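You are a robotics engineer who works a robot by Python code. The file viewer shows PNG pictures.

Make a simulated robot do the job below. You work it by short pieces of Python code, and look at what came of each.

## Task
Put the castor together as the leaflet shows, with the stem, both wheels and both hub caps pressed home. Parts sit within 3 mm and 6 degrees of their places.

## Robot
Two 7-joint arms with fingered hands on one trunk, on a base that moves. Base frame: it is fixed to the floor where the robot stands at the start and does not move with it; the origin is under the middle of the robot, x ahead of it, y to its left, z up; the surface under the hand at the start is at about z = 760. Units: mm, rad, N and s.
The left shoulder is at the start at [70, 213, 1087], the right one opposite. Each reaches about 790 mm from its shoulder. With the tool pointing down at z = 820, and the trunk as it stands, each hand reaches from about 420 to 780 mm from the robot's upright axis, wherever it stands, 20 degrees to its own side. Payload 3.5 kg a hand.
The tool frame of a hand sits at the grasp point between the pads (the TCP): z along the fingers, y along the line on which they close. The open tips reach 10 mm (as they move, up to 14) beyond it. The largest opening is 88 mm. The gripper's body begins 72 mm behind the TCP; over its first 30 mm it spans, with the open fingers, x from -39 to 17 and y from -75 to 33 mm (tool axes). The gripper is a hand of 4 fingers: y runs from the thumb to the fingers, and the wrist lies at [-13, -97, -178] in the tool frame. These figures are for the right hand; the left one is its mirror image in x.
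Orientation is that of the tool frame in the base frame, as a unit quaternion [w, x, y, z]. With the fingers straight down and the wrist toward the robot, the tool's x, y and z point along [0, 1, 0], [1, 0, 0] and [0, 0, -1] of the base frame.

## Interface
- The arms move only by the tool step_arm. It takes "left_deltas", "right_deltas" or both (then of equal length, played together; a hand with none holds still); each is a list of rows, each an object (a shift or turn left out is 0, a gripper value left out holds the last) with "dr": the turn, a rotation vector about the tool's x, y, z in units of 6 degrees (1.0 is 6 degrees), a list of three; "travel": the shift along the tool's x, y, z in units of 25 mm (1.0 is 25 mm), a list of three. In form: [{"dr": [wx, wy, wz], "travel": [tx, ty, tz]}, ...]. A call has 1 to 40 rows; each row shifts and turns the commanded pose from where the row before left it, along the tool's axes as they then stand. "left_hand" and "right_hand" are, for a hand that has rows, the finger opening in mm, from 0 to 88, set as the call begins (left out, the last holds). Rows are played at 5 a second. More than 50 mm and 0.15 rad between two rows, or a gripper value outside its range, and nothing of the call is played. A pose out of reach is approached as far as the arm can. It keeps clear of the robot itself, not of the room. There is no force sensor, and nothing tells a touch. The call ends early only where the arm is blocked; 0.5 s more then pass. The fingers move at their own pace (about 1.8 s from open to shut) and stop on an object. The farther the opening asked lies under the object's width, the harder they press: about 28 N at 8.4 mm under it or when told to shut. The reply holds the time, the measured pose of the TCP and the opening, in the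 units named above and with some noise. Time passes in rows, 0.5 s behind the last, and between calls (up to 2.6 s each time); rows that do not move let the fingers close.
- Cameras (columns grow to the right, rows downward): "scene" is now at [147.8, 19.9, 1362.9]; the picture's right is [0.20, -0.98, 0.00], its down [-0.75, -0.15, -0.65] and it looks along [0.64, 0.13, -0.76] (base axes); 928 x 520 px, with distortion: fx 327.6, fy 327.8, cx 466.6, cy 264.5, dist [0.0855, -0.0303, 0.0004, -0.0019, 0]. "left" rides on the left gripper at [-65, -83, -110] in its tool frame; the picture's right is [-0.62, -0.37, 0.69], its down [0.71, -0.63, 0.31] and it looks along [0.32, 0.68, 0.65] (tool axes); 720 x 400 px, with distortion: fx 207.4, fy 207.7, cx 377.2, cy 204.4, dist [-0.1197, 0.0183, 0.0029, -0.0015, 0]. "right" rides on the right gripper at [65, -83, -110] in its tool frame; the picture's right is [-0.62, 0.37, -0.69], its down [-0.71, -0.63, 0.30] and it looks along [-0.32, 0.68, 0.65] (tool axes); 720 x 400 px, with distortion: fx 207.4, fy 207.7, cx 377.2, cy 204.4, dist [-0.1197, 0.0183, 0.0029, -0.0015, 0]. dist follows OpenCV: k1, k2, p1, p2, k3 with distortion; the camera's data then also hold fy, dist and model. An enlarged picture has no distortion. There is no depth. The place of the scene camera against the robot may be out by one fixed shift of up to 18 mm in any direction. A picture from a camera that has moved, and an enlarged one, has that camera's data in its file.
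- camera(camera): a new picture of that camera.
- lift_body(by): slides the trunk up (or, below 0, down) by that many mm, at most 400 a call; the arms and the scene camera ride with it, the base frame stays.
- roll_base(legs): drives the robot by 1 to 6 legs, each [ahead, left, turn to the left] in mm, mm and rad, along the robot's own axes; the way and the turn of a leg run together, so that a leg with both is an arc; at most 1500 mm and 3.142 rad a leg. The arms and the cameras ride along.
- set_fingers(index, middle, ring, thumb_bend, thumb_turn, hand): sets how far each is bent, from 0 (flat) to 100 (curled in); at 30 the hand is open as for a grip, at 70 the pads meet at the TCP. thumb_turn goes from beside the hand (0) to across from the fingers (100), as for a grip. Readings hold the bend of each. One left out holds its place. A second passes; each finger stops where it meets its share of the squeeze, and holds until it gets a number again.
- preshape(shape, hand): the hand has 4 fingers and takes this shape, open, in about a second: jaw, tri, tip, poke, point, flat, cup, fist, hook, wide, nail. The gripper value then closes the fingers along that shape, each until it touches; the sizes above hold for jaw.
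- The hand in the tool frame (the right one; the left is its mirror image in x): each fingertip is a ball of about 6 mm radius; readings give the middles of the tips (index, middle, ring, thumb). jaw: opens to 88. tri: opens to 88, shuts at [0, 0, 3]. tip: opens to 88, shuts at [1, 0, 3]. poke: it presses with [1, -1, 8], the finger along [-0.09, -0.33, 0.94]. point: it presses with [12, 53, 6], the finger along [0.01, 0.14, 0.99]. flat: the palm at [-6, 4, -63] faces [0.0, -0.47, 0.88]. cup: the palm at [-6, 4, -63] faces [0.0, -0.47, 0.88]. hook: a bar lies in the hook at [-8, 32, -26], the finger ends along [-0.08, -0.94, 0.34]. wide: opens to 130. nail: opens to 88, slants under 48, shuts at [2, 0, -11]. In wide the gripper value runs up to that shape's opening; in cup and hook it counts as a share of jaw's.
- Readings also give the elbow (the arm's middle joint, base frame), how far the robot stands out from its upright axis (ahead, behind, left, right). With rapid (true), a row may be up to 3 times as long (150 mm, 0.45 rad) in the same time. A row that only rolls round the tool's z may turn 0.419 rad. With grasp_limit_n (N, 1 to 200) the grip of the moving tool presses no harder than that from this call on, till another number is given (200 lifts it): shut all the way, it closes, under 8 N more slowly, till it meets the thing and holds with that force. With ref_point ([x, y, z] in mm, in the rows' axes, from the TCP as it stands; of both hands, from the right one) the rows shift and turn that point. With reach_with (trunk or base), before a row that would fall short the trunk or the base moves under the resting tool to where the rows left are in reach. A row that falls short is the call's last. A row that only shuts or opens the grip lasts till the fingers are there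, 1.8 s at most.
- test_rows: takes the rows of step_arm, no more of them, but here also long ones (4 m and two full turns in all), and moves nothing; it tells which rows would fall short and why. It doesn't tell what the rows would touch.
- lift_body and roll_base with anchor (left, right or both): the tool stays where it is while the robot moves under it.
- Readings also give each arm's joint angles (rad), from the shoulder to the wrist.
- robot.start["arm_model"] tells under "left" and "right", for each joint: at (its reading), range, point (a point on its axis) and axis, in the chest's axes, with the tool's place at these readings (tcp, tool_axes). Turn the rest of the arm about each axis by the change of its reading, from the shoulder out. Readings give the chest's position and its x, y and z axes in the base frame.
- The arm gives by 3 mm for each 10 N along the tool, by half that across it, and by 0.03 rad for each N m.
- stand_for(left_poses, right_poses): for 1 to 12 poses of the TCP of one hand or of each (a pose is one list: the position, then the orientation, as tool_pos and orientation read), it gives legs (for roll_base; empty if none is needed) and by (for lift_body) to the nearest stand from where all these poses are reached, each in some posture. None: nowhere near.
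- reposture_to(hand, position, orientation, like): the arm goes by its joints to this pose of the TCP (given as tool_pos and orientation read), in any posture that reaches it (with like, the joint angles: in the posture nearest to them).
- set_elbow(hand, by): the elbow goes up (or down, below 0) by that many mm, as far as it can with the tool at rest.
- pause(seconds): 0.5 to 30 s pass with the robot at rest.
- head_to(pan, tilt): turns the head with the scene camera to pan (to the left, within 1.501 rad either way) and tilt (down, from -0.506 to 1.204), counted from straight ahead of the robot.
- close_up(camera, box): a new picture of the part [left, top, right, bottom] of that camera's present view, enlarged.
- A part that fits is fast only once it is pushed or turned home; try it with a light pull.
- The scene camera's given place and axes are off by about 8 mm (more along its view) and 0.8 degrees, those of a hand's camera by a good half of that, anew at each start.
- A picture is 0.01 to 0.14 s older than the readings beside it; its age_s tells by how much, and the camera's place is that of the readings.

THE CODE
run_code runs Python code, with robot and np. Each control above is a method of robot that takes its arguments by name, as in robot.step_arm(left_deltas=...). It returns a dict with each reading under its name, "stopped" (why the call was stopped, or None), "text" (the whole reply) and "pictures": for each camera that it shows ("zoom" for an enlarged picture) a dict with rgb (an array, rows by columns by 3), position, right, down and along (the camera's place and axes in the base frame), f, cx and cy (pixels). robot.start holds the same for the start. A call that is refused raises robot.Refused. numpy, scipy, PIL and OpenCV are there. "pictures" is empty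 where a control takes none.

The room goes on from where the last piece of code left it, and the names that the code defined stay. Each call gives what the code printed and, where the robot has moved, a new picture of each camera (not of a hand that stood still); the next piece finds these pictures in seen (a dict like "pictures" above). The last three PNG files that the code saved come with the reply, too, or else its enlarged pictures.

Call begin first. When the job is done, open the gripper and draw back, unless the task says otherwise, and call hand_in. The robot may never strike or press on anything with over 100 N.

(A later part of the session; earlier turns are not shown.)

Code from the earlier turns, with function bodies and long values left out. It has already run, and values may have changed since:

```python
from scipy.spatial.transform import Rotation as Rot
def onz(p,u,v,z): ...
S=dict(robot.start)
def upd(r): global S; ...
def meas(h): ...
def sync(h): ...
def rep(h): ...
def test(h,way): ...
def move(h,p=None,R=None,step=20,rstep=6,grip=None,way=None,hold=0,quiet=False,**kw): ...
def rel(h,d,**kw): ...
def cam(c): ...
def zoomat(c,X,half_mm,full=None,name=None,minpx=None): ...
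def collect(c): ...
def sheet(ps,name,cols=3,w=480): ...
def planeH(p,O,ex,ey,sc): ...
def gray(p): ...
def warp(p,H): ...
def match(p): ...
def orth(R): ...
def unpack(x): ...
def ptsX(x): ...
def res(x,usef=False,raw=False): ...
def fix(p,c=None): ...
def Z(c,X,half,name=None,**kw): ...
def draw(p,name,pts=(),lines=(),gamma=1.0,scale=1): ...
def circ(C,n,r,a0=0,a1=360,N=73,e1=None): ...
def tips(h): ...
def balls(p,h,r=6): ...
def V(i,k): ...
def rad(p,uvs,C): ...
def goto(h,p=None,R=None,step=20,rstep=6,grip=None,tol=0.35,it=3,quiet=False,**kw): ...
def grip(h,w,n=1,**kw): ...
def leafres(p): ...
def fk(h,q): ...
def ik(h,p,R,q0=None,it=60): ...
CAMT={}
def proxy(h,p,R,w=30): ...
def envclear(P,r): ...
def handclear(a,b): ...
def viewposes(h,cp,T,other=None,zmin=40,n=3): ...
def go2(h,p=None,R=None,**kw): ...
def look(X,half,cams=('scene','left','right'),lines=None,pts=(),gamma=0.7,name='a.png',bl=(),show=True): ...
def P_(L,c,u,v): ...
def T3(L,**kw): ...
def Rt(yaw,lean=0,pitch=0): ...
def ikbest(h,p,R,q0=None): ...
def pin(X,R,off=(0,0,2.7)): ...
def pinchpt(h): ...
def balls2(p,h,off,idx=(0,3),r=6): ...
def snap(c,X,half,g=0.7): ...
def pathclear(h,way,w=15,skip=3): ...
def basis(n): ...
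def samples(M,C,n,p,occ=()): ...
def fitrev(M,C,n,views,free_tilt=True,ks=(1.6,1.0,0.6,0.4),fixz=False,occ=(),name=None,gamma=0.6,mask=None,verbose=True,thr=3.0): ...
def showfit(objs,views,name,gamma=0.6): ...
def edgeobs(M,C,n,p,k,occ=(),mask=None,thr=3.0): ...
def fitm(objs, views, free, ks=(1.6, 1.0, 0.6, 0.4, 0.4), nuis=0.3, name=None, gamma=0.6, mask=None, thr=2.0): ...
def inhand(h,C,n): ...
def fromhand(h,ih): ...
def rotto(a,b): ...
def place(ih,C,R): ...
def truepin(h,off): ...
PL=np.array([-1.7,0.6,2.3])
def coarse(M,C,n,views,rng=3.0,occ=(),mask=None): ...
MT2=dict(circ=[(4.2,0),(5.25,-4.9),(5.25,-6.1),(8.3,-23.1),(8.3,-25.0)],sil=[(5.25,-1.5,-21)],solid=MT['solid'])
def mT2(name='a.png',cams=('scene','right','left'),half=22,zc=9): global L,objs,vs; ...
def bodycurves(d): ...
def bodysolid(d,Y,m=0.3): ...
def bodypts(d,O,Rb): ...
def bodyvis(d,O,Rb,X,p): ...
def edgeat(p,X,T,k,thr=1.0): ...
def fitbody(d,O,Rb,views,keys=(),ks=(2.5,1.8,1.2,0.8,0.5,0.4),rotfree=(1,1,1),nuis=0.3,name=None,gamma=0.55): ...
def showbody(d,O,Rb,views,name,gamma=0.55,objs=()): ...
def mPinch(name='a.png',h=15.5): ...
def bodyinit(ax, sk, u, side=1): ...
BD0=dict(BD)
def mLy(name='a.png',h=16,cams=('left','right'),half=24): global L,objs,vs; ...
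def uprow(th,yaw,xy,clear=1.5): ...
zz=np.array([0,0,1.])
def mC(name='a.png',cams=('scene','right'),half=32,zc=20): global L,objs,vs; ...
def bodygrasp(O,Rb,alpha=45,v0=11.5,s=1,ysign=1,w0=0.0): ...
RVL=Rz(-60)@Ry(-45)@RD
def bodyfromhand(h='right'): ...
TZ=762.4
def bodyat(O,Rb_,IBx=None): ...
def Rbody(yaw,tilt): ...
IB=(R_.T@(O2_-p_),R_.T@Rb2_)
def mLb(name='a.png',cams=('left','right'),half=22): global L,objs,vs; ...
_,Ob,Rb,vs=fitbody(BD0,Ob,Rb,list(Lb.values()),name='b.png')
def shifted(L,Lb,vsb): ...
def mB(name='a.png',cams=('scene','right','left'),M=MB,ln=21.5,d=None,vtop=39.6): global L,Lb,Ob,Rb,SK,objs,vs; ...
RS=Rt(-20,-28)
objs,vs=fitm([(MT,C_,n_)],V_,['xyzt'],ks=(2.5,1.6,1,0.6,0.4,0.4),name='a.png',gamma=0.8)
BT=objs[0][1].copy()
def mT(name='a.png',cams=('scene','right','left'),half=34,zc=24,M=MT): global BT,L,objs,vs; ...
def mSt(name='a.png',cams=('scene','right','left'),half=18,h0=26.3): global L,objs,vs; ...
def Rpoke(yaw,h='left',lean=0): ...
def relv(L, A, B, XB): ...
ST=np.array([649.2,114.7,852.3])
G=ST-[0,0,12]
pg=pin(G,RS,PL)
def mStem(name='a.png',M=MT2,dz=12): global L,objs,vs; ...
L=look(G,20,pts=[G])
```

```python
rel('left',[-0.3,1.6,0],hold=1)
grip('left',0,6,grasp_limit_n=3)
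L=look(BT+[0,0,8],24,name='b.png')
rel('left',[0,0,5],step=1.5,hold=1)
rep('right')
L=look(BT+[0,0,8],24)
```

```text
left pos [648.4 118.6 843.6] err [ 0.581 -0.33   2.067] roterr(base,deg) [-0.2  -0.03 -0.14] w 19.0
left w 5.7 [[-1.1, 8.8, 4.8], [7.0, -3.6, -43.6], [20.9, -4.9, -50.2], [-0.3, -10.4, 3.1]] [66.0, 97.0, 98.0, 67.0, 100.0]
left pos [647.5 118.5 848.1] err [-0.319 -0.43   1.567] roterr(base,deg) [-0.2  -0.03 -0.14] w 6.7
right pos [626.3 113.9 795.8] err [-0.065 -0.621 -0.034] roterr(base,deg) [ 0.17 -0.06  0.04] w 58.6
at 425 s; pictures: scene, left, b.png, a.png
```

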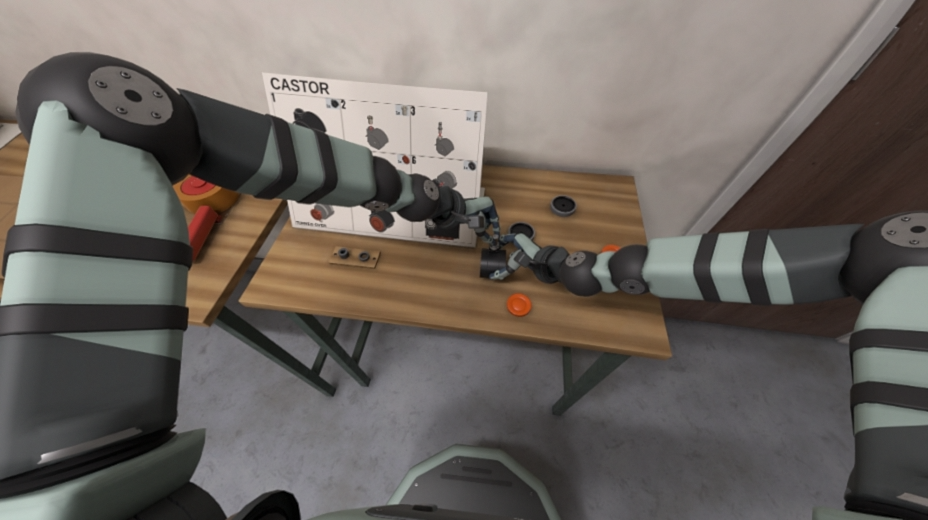

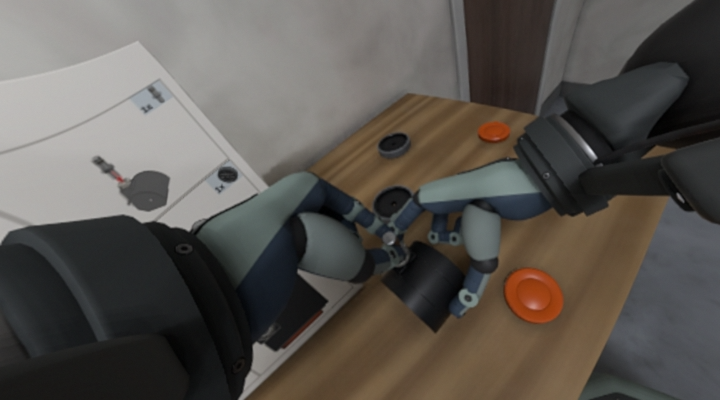

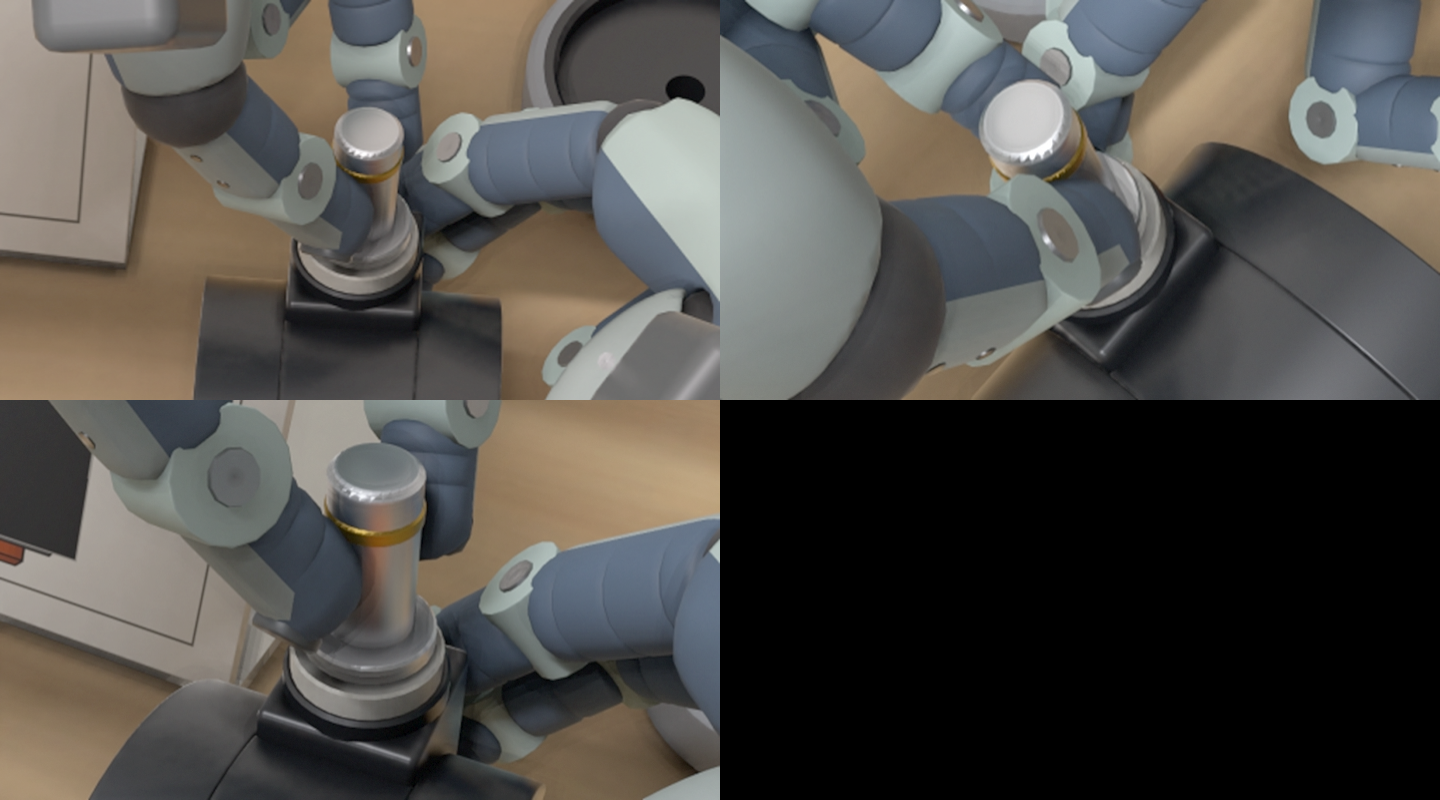

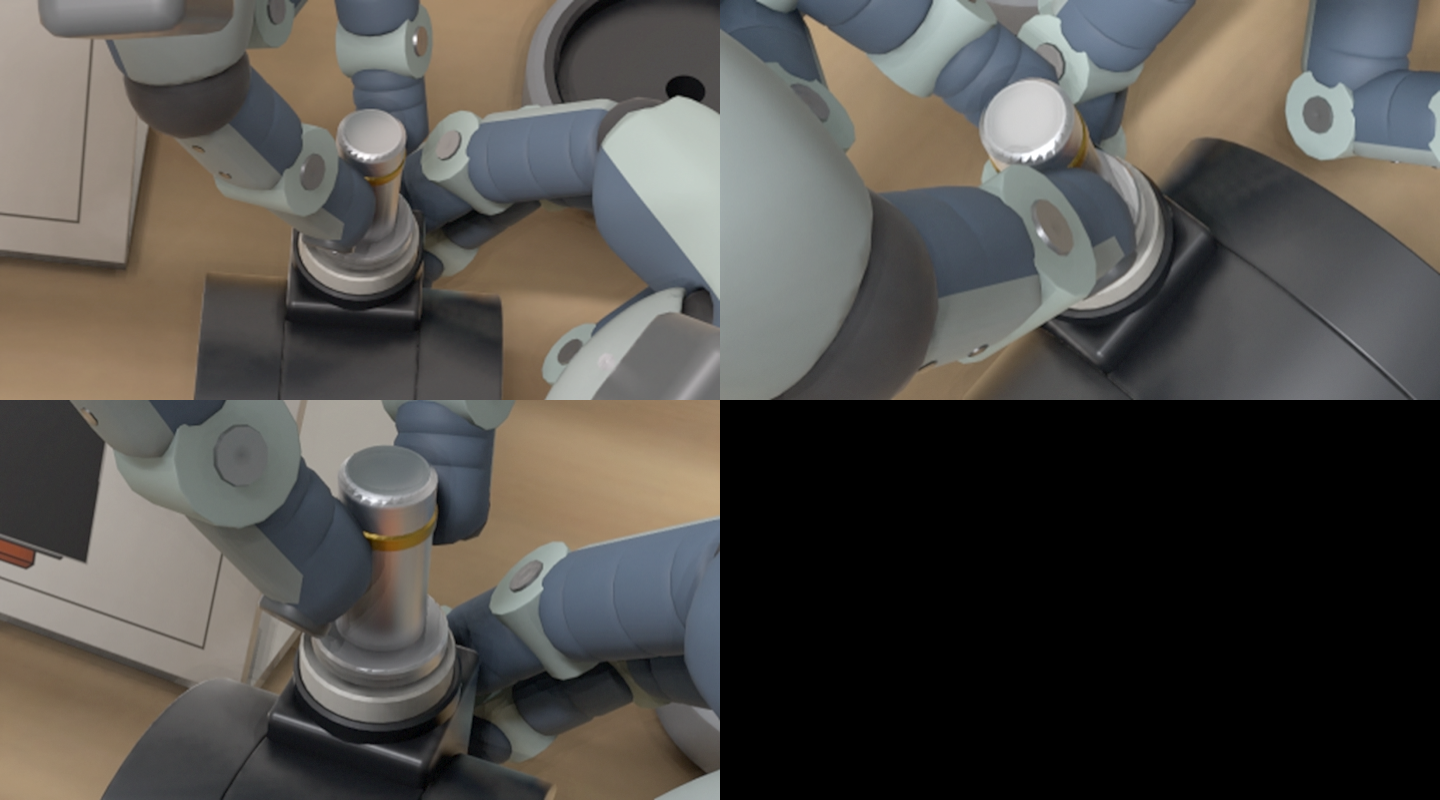

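```python
rel('left',[0,0,2.5],step=1.5,hold=1)
L=look(BT+[0,0,8],24)
grip('left',16,3); grip('left',32,3)
rel('left',[-3,14,32],step=10)
```

```text
left pos [647.9 118.6 851.8] err [ 0.081 -0.33   2.767] roterr(base,deg) [-0.25  0.04 -0.22] w 6.8
left w 15.0 [[0.1, 14.0, 4.9], [6.8, -2.9, -40.5], [20.8, -6.3, -46.8], [0.1, -14.7, 2.0]] [61.0, 93.0, 95.0, 62.0, 100.0]
left w 31.1 [[0.9, 21.5, 3.7], [6.8, -2.9, -40.5], [20.8, -6.3, -46.8], [-0.5, -22.1, 1.4]] [55.0, 93.0, 95.0, 56.0, 100.0]
left pos [646.5 133.8 884.3] err [1.681 0.87  3.267] roterr(base,deg) [-0.2  -0.03 -0.14] w 31.4
at 430 s; pictures: scene, left, a.png
```

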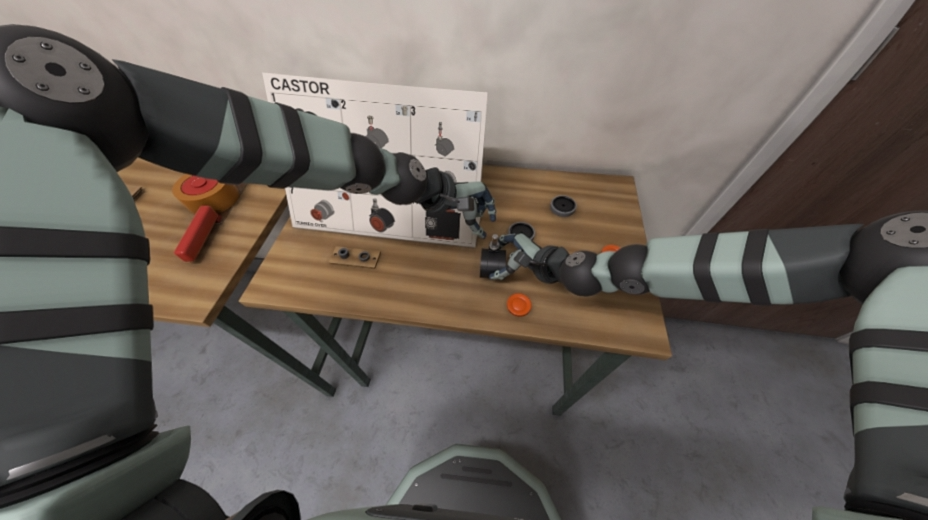

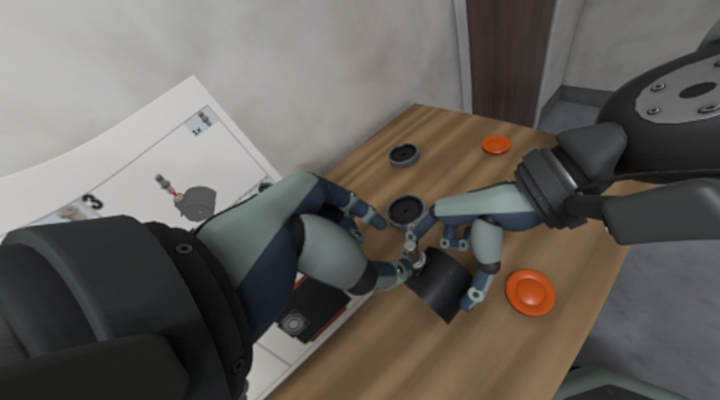

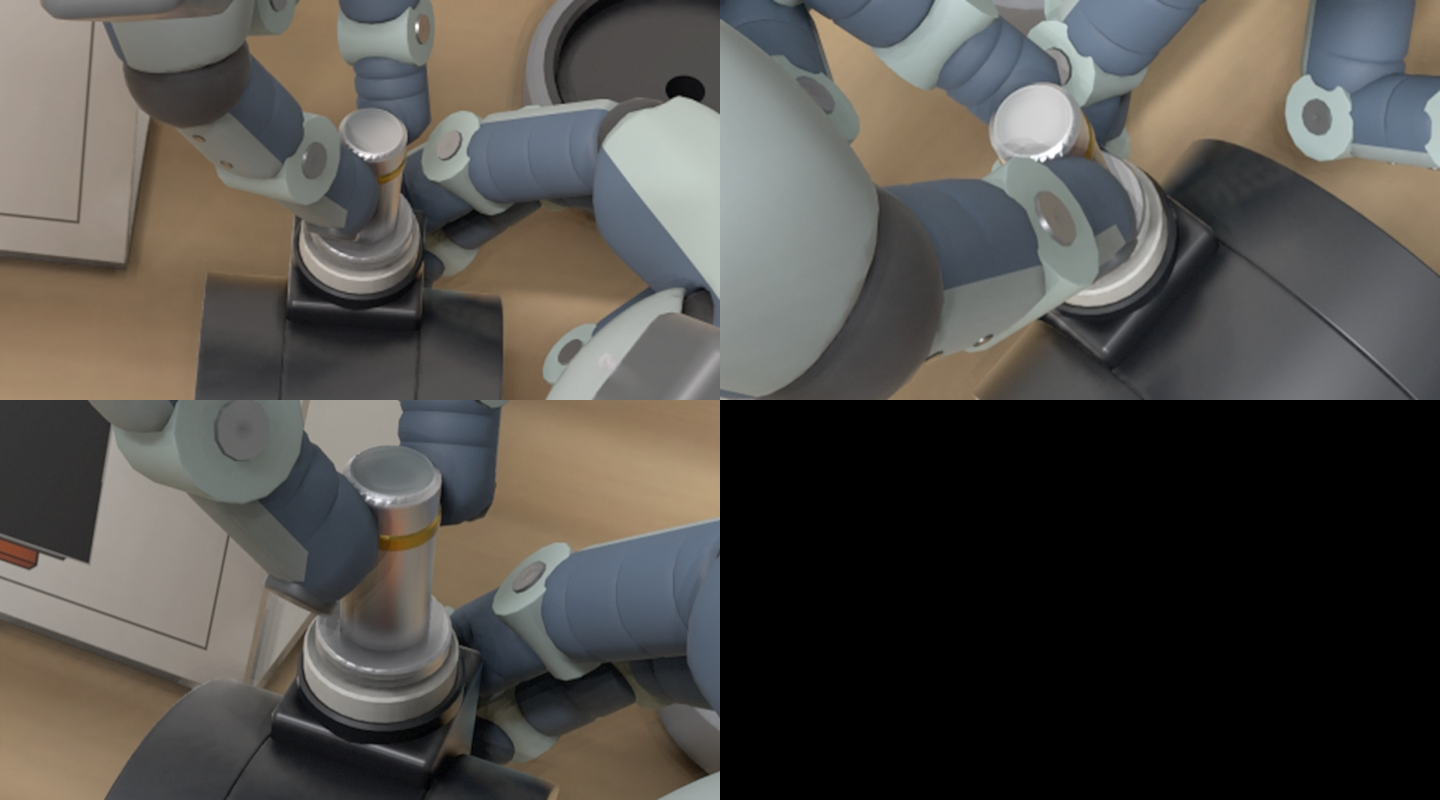

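```python
print(RVL, CAMT)
pv=np.array([560,560,900.])
for yaw in (90,100,110,120,130):
    Rb_=Rbody(yaw,90);p,R=bodyat([620,369,TZ+24.8],Rb_)
    q,e,mg=ik('right',p,R);px=proxy('right',p,R,60)
    print(yaw,p.round(),round(e,4),round(mg,2),np.round(envclear(*[a[3:] for a in px])),'wrist',px[0][12].round(),'cam',px[0][13].round())
for yaw in (-25,-45,-60,-75,-90):
    o=[]
    for X in ([620,369,808],[730.8,54,774],[550.7,58,768],[700,-140,768],[823.8,-45.4,774]):
        R=Rt(yaw);p=pin(X,R);q,e,mg=ik('left',p,R);o.append((round(float(e),4),round(float(mg),2),np.round(envclear(*[a[3:] for a in proxy('left',p,R,70)])).tolist()))
    print('L',yaw,o)
```

```text
[[ 0.866  0.354  0.354]
 [ 0.5   -0.612 -0.612]
 [ 0.     0.707 -0.707]] {'left': (array([ -65.561,  -84.373, -117.436]), array([[-0.619, -0.373,  0.692],
       [ 0.716, -0.629,  0.302],
       [ 0.323,  0.682,  0.656]]), {'position': array([ 454.854,  393.06 , 1014.394]), 'right': array([-0.703, -0.177, -0.689]), 'down': array([ 0.062,  0.95 , -0.307]), 'along': array([ 0.709, -0.258, -0.656]), 'f': 207.4, 'cx': 377.2, 'cy': 204.4, 'fy': 207.7, 'dist': array([-0.12 ,  0.018,  0.003, -0.002,  0.   ]), 'model': 'radial', 'age_s': 0.093, 'rgb': array([[[185, 181, 179],
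        [184, 180, 179],
        [184, 181, 178],
        ...,
        [ 89,  94,  99],
        [ 91,  95, 100],
        [ 90,  93, 100]],

       [[184, 182, 180],
        [186, 182, 180],
        [184, 181, 179],
        ...,
        [ 89,  93,  99],
        [ 90,  94, 100],
        [ 91,  93, 101]],

       [[187, 184, 183],
        [185, 182, 180],
        [186, 183, 181],
        ...,
        [ 89,  92,  99],
        [ 90,  93, 100],
        [ 90,  92, 100]],

       ...,

       [[ 27,  28,  26],
        [ 25,  25,  23],
        [ 26,  27,  25],
        ...,
        [122, 127, 133],
        [123, 128, 132],
        [122, 126, 130]],

       [[ 26,  27,  24],
        [ 27,  27,  24],
        [ 27,  27,  25],
        ...,
        [122, 127, 133],
        [122, 127, 132],
        [123, 127, 131]],

       [[ 26,  26,  24],
        [ 27,  27,  24],
        [ 27,  27,  25],
        ...,
        [124, 129, 136],
        [124, 128, 134],
        [124, 128, 134]]], shape=(400, 720, 3), dtype=uint8), 'cam': 'left', 'raw': {'position': array([ 455.8,  392.3, 1007.6]), 'right': array([-0.701, -0.18 , -0.69 ]), 'down': array([ 0.059,  0.949, -0.309]), 'along': array([ 0.71 , -0.258, -0.655])}}), 'right': (array([  66.364,  -82.55 , -121.82 ]), array([[-0.624,  0.37 , -0.688],
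       [-0.709, -0.64 ,  0.298],
       [-0.33 ,  0.674,  0.661]]), {'position': array([ 433.228,  -73.235, 1081.266]), 'right': array([ 0.63 , -0.359,  0.688]), 'down': array([-0.202, -0.932, -0.302]), 'along': array([ 0.75 ,  0.051, -0.66 ]), 'f': 207.4, 'cx': 377.2, 'cy': 204.4, 'fy': 207.7, 'dist': array([-0.12 ,  0.018,  0.003, -0.002,  0.   ]), 'model': 'radial', 'age_s': 0.088, 'rgb': array([[[112, 114, 122],
        [111, 114, 123],
        [111, 114, 122],
        ...,
        [158, 155, 154],
        [158, 155, 153],
        [160, 156, 152]],

       [[111, 114, 122],
        [112, 116, 124],
        [111, 115, 122],
        ...,
        [159, 156, 154],
        [159, 156, 154],
        [160, 156, 154]],

       [[113, 116, 124],
        [112, 116, 124],
        [111, 116, 122],
        ...,
        [159, 156, 154],
        [160, 157, 154],
        [160, 157, 154]],

       ...,

       [[ 65,  71,  68],
        [ 60,  66,  63],
        [ 57,  63,  60],
        ...,
        [ 28,  28,  27],
        [ 29,  28,  27],
        [ 27,  27,  26]],

       [[ 60,  66,  62],
        [ 58,  64,  60],
        [ 54,  59,  56],
        ...,
        [ 29,  29,  27],
        [ 29,  28,  27],
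        [ 29,  29,  28]],

       [[ 55,  62,  57],
        [ 54,  60,  56],
        [ 55,  59,  55],
        ...,
        [ 29,  30,  27],
        [ 30,  30,  27],
        [ 29,  29,  27]]], shape=(400, 720, 3), dtype=uint8), 'cam': 'right', 'raw': {'position': array([ 434.1,  -74.2, 1071.3]), 'right': array([ 0.627, -0.356,  0.693]), 'down': array([-0.19 , -0.933, -0.307]), 'along': array([ 0.756,  0.061, -0.652])}})}
90 [607. 366. 787.] 0.001 0.01 [32. 96.] wrist [486. 274. 922.] cam [474. 283. 824.]
100 [607. 364. 787.] 0.0016 0.01 [32. 89.] wrist [505. 252. 922.] cam [491. 259. 824.]
110 [608. 362. 787.] 0.0016 0.01 [32. 80.] wrist [527. 234. 922.] cam [512. 238. 824.]
120 [610. 360. 787.] 0.0014 0.01 [32. 72.] wrist [552. 220. 922.] cam [537. 222. 824.]
130 [612. 358. 787.] 0.0012 0.01 [32. 63.] wrist [579. 210. 922.] cam [564. 209. 824.]
L -25 [(0.0007, 0.62, [63.0, 41.0]), (0.0, 0.15, [29.0, 30.0]), (0.0, 0.18, [23.0, 83.0]), (0.8396, 0.01, [23.0, 187.0]), (0.5179, 0.01, [29.0, 93.0])]
L -45 [(0.0, 0.73, [63.0, 44.0]), (0.0, 0.22, [29.0, 18.0]), (0.0002, 0.29, [23.0, 102.0]), (0.7351, 0.01, [23.0, 162.0]), (0.3128, 0.01, [29.0, 68.0])]
L -60 [(0.0002, 0.78, [63.0, 50.0]), (0.0003, 0.23, [29.0, 12.0]), (0.0006, 0.34, [23.0, 102.0]), (0.4962, 0.01, [23.0, 149.0]), (0.7947, 0.11, [29.0, 55.0])]
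L -75 [(0.0011, 0.85, [63.0, 59.0]), (0.0007, 0.19, [29.0, -0.0]), (0.0, 0.36, [23.0, 103.0]), (0.5985, 0.01, [23.0, 143.0]), (0.5495, 0.01, [29.0, 48.0])]
L -90 [(0.0, 0.91, [63.0, 69.0]), (0.1872, 0.17, [29.0, -18.0]), (0.0002, 0.34, [23.0, 106.0]), (0.5947, 0.01, [23.0, 143.0]), (0.6665, 0.02, [29.0, 48.0])]
at 430 s; pictures: none, as the robot has not moved
```

```python
for sh in ([0,60,0],[0,120,0],[0,180,0],[-50,120,0],[40,120,0]):
    sh=np.array(sh,float);o=[]
    for yaw in (80,90,100,110,120):
        p,R=bodyat([620,369,TZ+24.8],Rbody(yaw,90))
        q,e,mg=ik('right',p-sh,R);o.append((yaw,round(float(e),3),round(float(mg),2)))
    o2=[]
    for X,yaw in (([620,369,808],-70),([730.8,54,774],-45),([550.7,58,768],-45)):
        R=Rt(yaw);q,e,mg=ik('left',pin(X,R)-sh,R);o2.append((round(float(e),3),round(float(mg),2)))
    print(sh,o,o2)
p,R=bodyat([620,369,TZ+24.8],Rbody(100,90))
q,e,mg=ik('right',p,R);print(q.round(2),[j['range'] for j in robot.start['arm_model']['right']['joints']] if 'joints' in robot.start['arm_model']['right'] else robot.start['arm_model']['right'].keys())
print(S['right_joint angles'])
```

```text
[ 0. 60.  0.] [(80, 0.001, 0.01), (90, 0.001, 0.01), (100, 0.0, 0.03), (110, 0.001, 0.07), (120, 0.0, 0.12)] [(0.0, 0.83), (0.002, 0.05), (0.001, 0.14)]
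[  0. 120.   0.] [(80, 0.0, 0.02), (90, 0.0, 0.11), (100, 0.0, 0.17), (110, 0.0, 0.23), (120, 0.0, 0.27)] [(0.0, 0.76), (0.377, 0.01), (0.001, 0.01)]
[  0. 180.   0.] [(80, 0.001, 0.18), (90, 0.0, 0.26), (100, 0.002, 0.34), (110, 0.0, 0.39), (120, 0.001, 0.42)] [(0.0, 0.64), (0.628, 0.01), (0.002, 0.01)]
[-50. 120.   0.] [(80, 0.0, 0.02), (90, 0.0, 0.11), (100, 0.0, 0.17), (110, 0.0, 0.22), (120, 0.0, 0.25)] [(0.0, 0.71), (0.425, 0.01), (0.002, 0.01)]
[ 40. 120.   0.] [(80, 0.001, 0.01), (90, 0.0, 0.1), (100, 0.001, 0.17), (110, 0.0, 0.24), (120, 0.0, 0.28)] [(0.0, 0.67), (0.042, 0.01), (0.002, 0.01)]
[ 1.72 -0.39  0.81  1.24  0.13  0.34 -1.82] dict_keys(['at', 'range', 'point', 'axis', 'slides', 'tcp', 'tool_axes'])
[1.714, 0.524, 0.813, 1.826, -0.024, 0.401, -0.258]
at 430 s; pictures: none, as the robot has not moved
```

```python
sh=np.array([0,170,0.])
for yaw in (90,100,110,120):
    R=Rt(yaw);q,e,mg=ik('right',pin([620,369,808],R)-sh,R);px=proxy('right',pin([620,369,808],R),R,70)
    q2,e2,mg2=ik('right',pin([731,54,774],R)-sh,R)
    print(yaw,round(e,4),round(mg,2),np.round(envclear(*[a[3:] for a in px])),round(e2,4),round(mg2,2))
sync('left')
way=[(np.array([610,230,910.]),None),(np.array([560,330,910.]),Rt(-45))]
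print(pathclear('left',way,30),test('left',way)[:50])
move('left',way=way,step=25)
Lb=look(Ob+[5,0,25],50,show=False)
BDs=dict(BD0);BDs['stem']=0
_,Ob,Rb,vb=fitbody(BD0,Ob,Rb,list(Lb.values()),ks=(2,1.4,0.9,0.6,0.4,0.4),name='a.png')
p,R=meas('right');print(IB[0],R.T@(Ob-p),np.degrees(Rot.from_matrix(IB[1].T@R.T@Rb).as_rotvec()))
```

```text
90 0.0003 0.33 [63. 74.] 0.0186 0.19
100 0.0 0.29 [63. 76.] 0.091 0.01
110 0.0003 0.25 [63. 69.] 0.132 0.01
120 0.0018 0.21 [63. 62.] 0.1794 0.01
[[128.0, 53.0], [154.0, 101.0]] every row is in reach
left fingertips at the last 
left pos [559.5 328.5 909.6] err [-0.5 -1.5 -0.4] roterr(base,deg) [-0.04  0.11  0.43] w 31.4
body O [628.1  114.67 782.77] u [ 1.    -0.006  0.013] v [-0.013  0.005  1.   ] w [-0.006 -1.     0.005] inl 411 / 525 shifts [[0.4, -0.6, 0.1], [-0.1, -0.4, 0.1], [-0.3, 1.0, -0.2]]
[-9.268  3.11   9.302] [-8.656  2.503  9.073] [-0.399 -0.305  0.95 ]
at 433 s; pictures: scene, left, a.png
```

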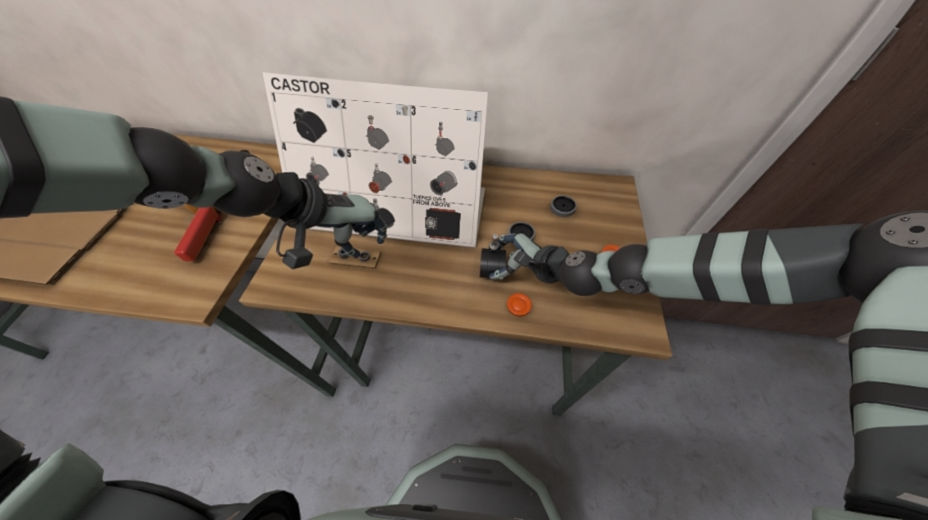

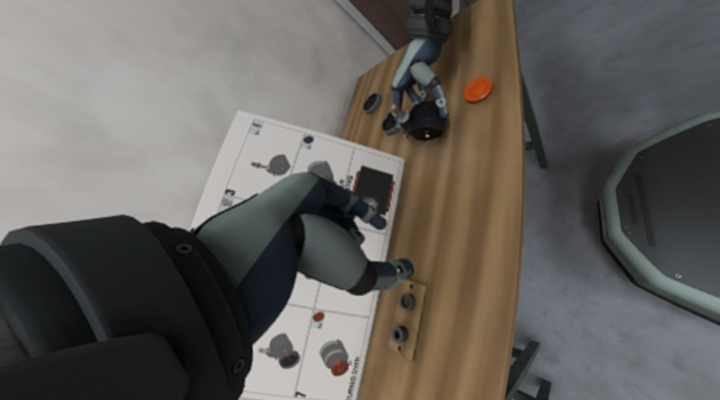

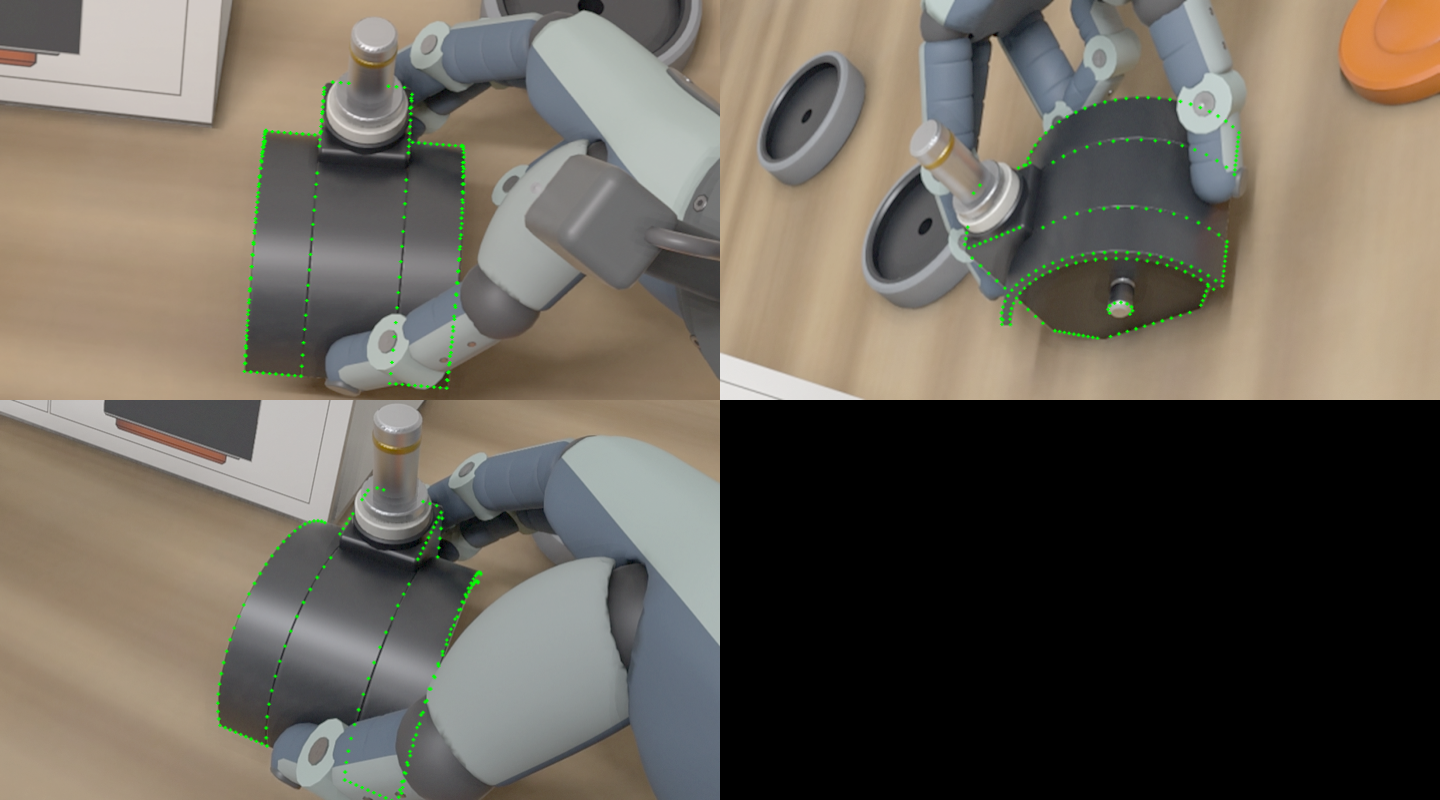

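```python
IB=(R.T@(Ob-p),R.T@Rb)
sync('right')
rel('right',[0,0,30],step=6,grasp_limit_n=6)
rel('right',[-40,15,5],step=10)
r=upd(robot.roll_base(legs=[[0,170,0]]))
print(S['robot x, y, heading']);sync('left');sync('right');rep('right');rep('left')
Ob,Rb=bodyfromhand()
Lb=look(Ob+[5,0,25],50,show=False)
_,Ob,Rb,vb=fitbody(BD0,Ob,Rb,list(Lb.values()),name='a.png')
p,R=meas('right');print(IB[0],R.T@(Ob-p),np.degrees(Rot.from_matrix(IB[1].T@R.T@Rb).as_rotvec()))
```

```text
right pos [627.7 115.3 827.2] err [1.6 0.9 1.8] roterr(base,deg) [-0.07 -0.29  0.06] w 58.5
right pos [585.8 128.9 829.1] err [-0.3 -0.5 -1.3] roterr(base,deg) [-0.07 -0.29  0.06] w 58.3
[99.3, 281.7, -0.003]
right pos [586.1 296.7 827.8] err [0. 0. 0.] roterr(base,deg) [0. 0. 0.] w 58.1
left pos [561.9 496.6 909.3] err [0. 0. 0.] roterr(base,deg) [0. 0. 0.] w 31.6
body O [587.44 296.63 816.19] u [ 1.    -0.02  -0.002] v [0.002 0.003 1.   ] w [-0.02  -1.     0.003] inl 408 / 523 shifts [[0.6, -1.0, 0.3], [0.1, -0.3, -0.1], [-0.8, 1.3, -0.2]]
[-8.656  2.503  9.073] [-8.171  1.767  8.165] [ 0.264 -0.403 -1.011]
at 438 s; pictures: scene, right, left, a.png
```

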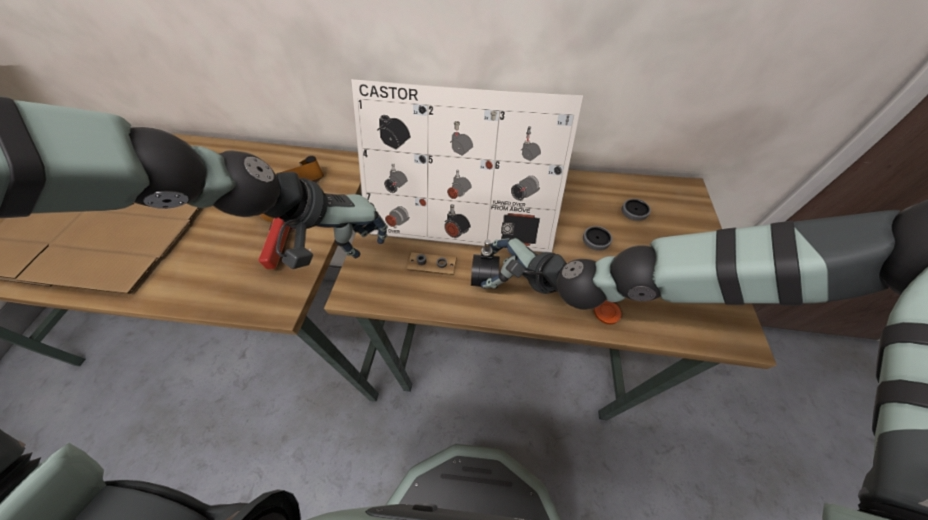

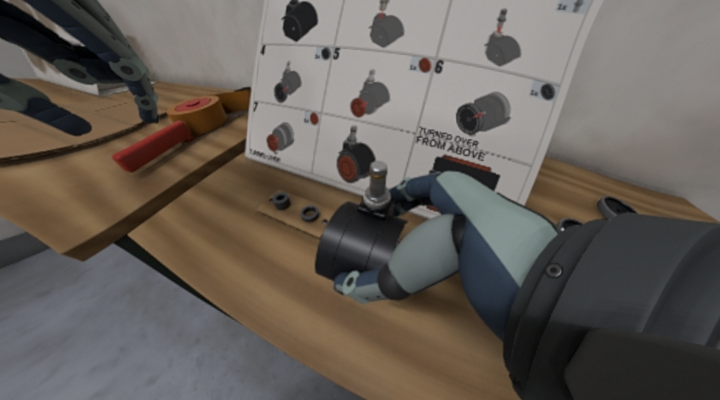

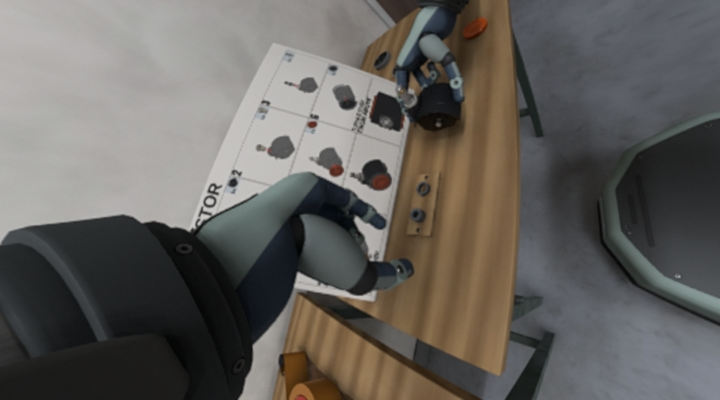

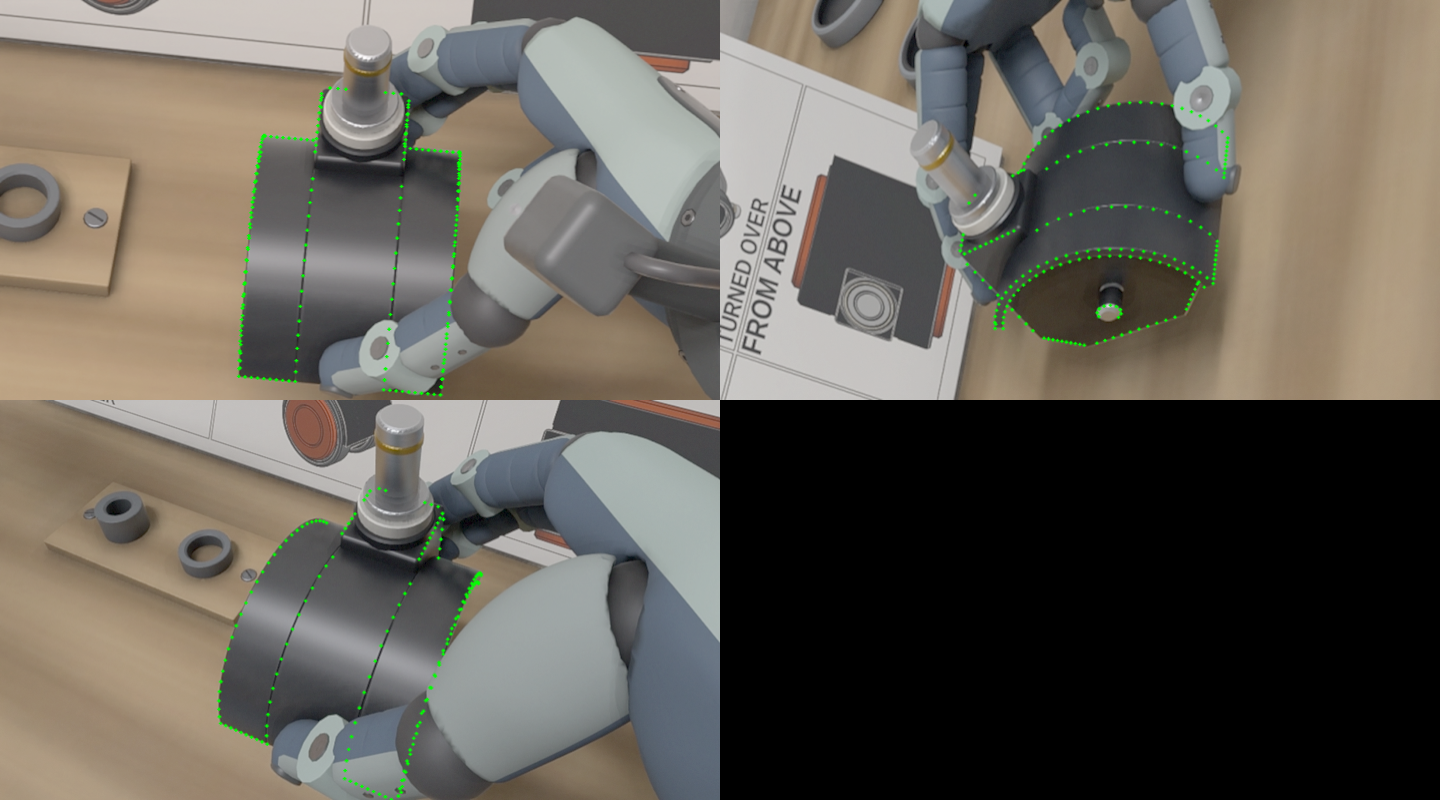

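```python
YB=90
way=[bodyat([590,297,820],Rbody(YB*t,90*t)) for t in (0.25,0.5,0.75,1.0)]
print(pathclear('right',way,60),test('right',way)[:200])
move('right',way=way,step=12,rstep=4,hold=1)
Ob,Rb=bodyfromhand()
Lb=look(Ob,55,show=False)
_,Ob,Rb,vb=fitbody(BD0,Ob,Rb,list(Lb.values()),name='a.png')
p,R=meas('right');print(IB[0],R.T@(Ob-p),np.degrees(Rot.from_matrix(IB[1].T@R.T@Rb).as_rotvec()))
L=look(np.array([622,375,766.]),30,name='b.png')
```

```text
[[60.0, 70.0], [76.0, 71.0], [74.0, 86.0], [65.0, 110.0]] every row is in reach
right fingertips at the last pose, as now bent (base frame): [[576.0, 331.0, 815.0], [586.0, 331.0, 825.0], [553.0, 292.0, 876.0], [577.0, 259.0, 821.0]]
right pos [577.6 293.6 822.4] err [ 0.25  -1.561  2.049] roterr(base,deg) [0.16 0.24 0.09] w 59.9
body O [590.95 295.33 823.5 ] u [ 0.033  0.999 -0.017] v [-0.998  0.033 -0.052] w [-0.052  0.019  0.998] inl 237 / 383 shifts [[0.3, -0.3, 0.2], [0.1, 0.3, -0.1], [-0.4, -0.0, -0.1]]
[-8.656  2.503  9.073] [-10.215   2.404   8.51 ] [-3.218  1.171 -1.983]
at 445 s; pictures: scene, right, a.png, b.png
```

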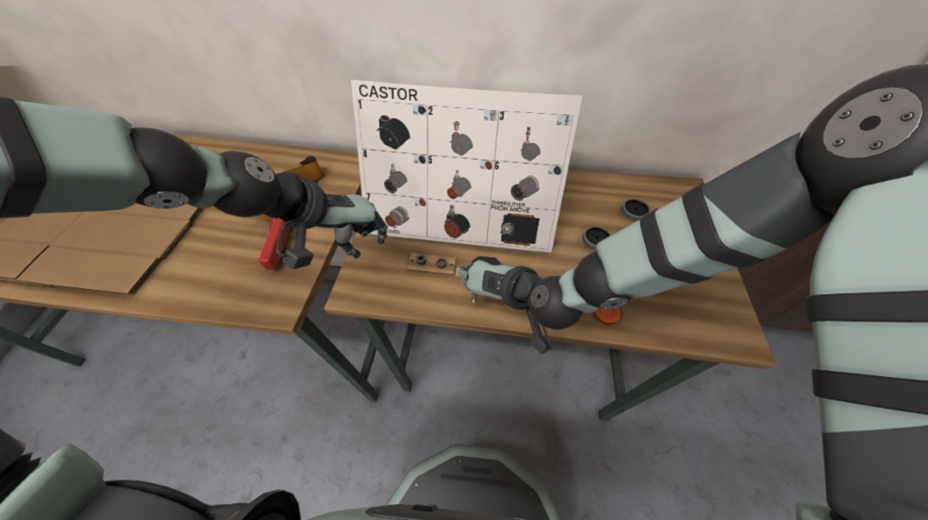

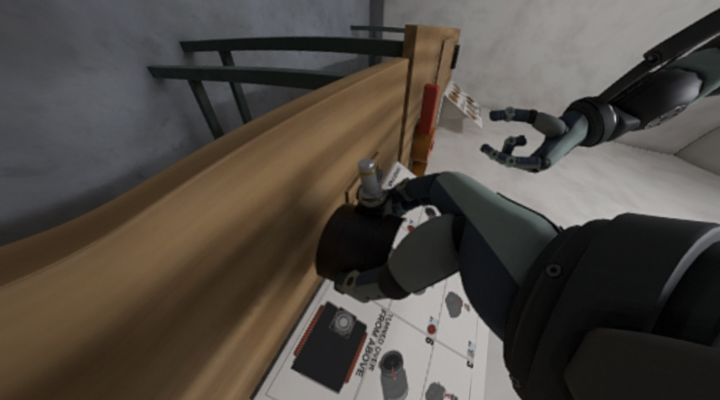

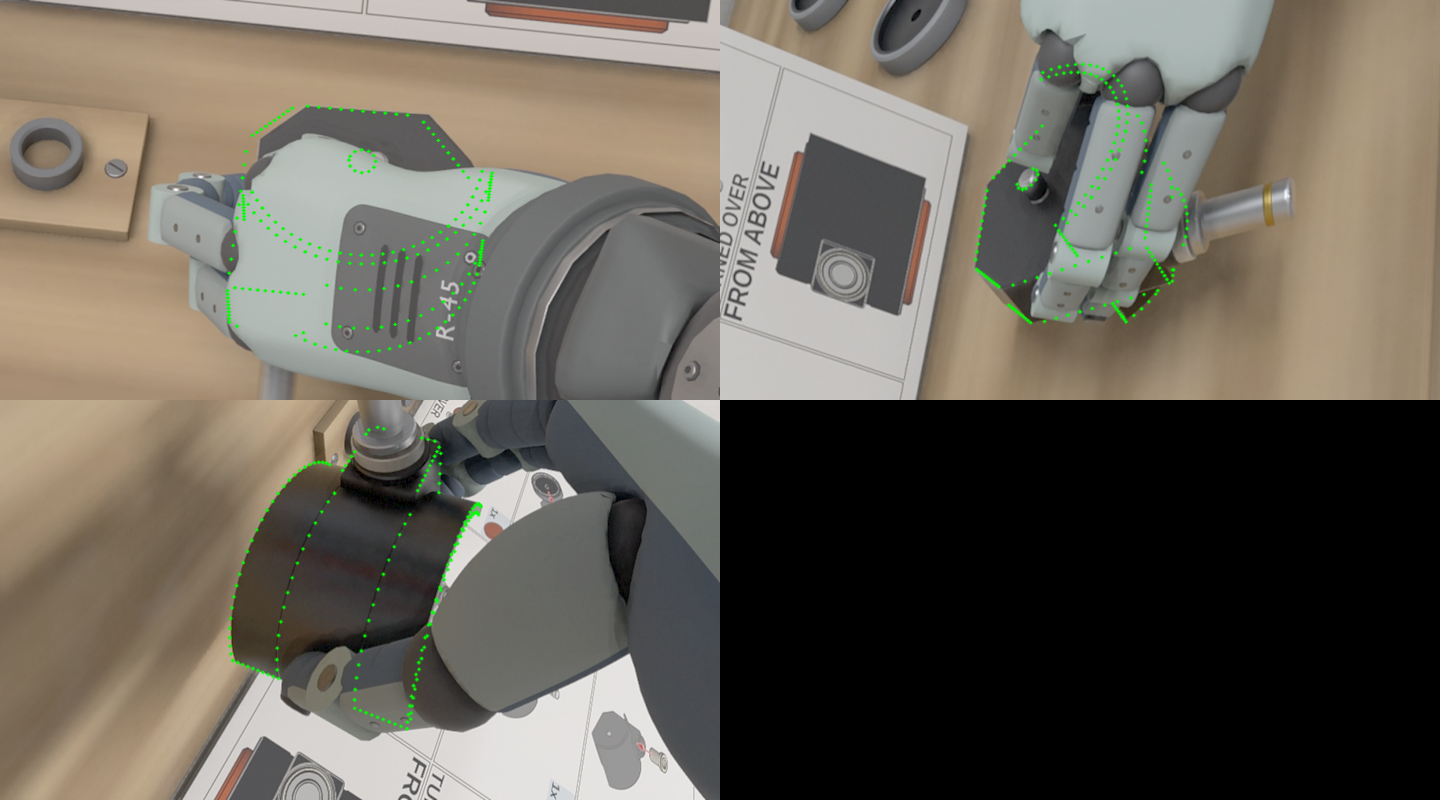

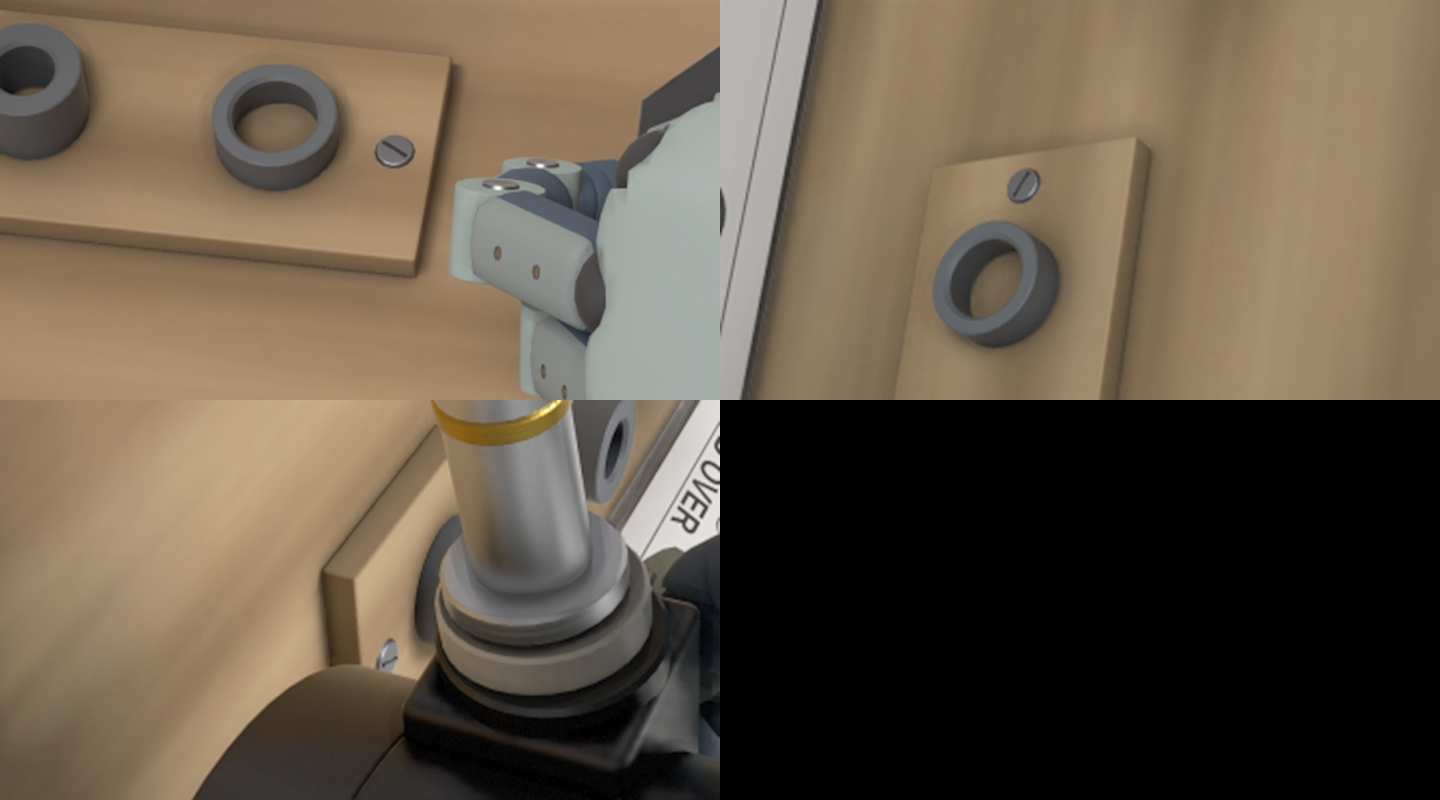

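```python
IB=(R.T@(Ob-p),R.T@Rb)
PC=T3(L,scene=(414,263),left=(1135,138),right=(354,577))
PCb=T3(L,scene=(415,276),left=(1151,150),right=(324,571))
SCW=T3(L,scene=(394,150),left=(1023,184),right=(388,657))
PF=T3(L,scene=(450,57),left=(934,169))
print(relv(L,dict(scene=(414,263),left=(1135,138),right=(354,577)),dict(scene=(415,276),left=(1151,150),right=(324,571)),PCb))
print(onz(L['scene'],0,218,PC[2]))
```

```text
[607.604 365.16  769.686] [1.73 1.15 0.95]
[607.771 365.14  764.734] [1.62 1.27 0.93]
[629.442 371.012 770.747] [1.52 1.   0.83]
[654.03  362.477 765.348] [0.13 0.13]
[-0.163  0.026  4.951]
[610.143 436.256 769.686]
at 445 s; pictures: none, as the robot has not moved
```

```python
OT=np.array([616.5,373.5,TZ+24.8])
way=[bodyat([OT[0]-5,OT[1]-15,818],Rbody(YB,90)),bodyat(OT+[0,0,11],Rbody(YB,90))]
print(pathclear('right',way,60),test('right',way)[:50])
move('right',way=way,step=10,rstep=3,hold=1)
Ob,Rb=bodyfromhand()
Lb=look(Ob+[0,0,-8],50,show=False)
_,Ob,Rb,vb=fitbody(BD0,Ob,Rb,list(Lb.values()),name='a.png')
p,R=meas('right');print(IB[0],R.T@(Ob-p),np.degrees(Rot.from_matrix(IB[1].T@R.T@Rb).as_rotvec()))
```

```text
[[63.0, 117.0], [43.0, 104.0]] every row is in reach
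right fingertips at the last
right pos [604.  370.3 799.1] err [ 0.831 -1.043  1.338] roterr(base,deg) [ 0.25 -0.02 -0.3 ] w 60.3
body O [618.08 372.24 799.9 ] u [-0.037  0.999  0.018] v [-0.999 -0.036 -0.034] w [-0.034 -0.019  0.999] inl 232 / 334 shifts [[-0.0, 0.1, -0.0], [0.2, -0.2, 0.2], [-0.2, 0.1, -0.2]]
[-10.215   2.404   8.51 ] [-11.006   2.285   8.741] [-1.92  -0.794  2.409]
at 447 s; pictures: scene, right, a.png
```

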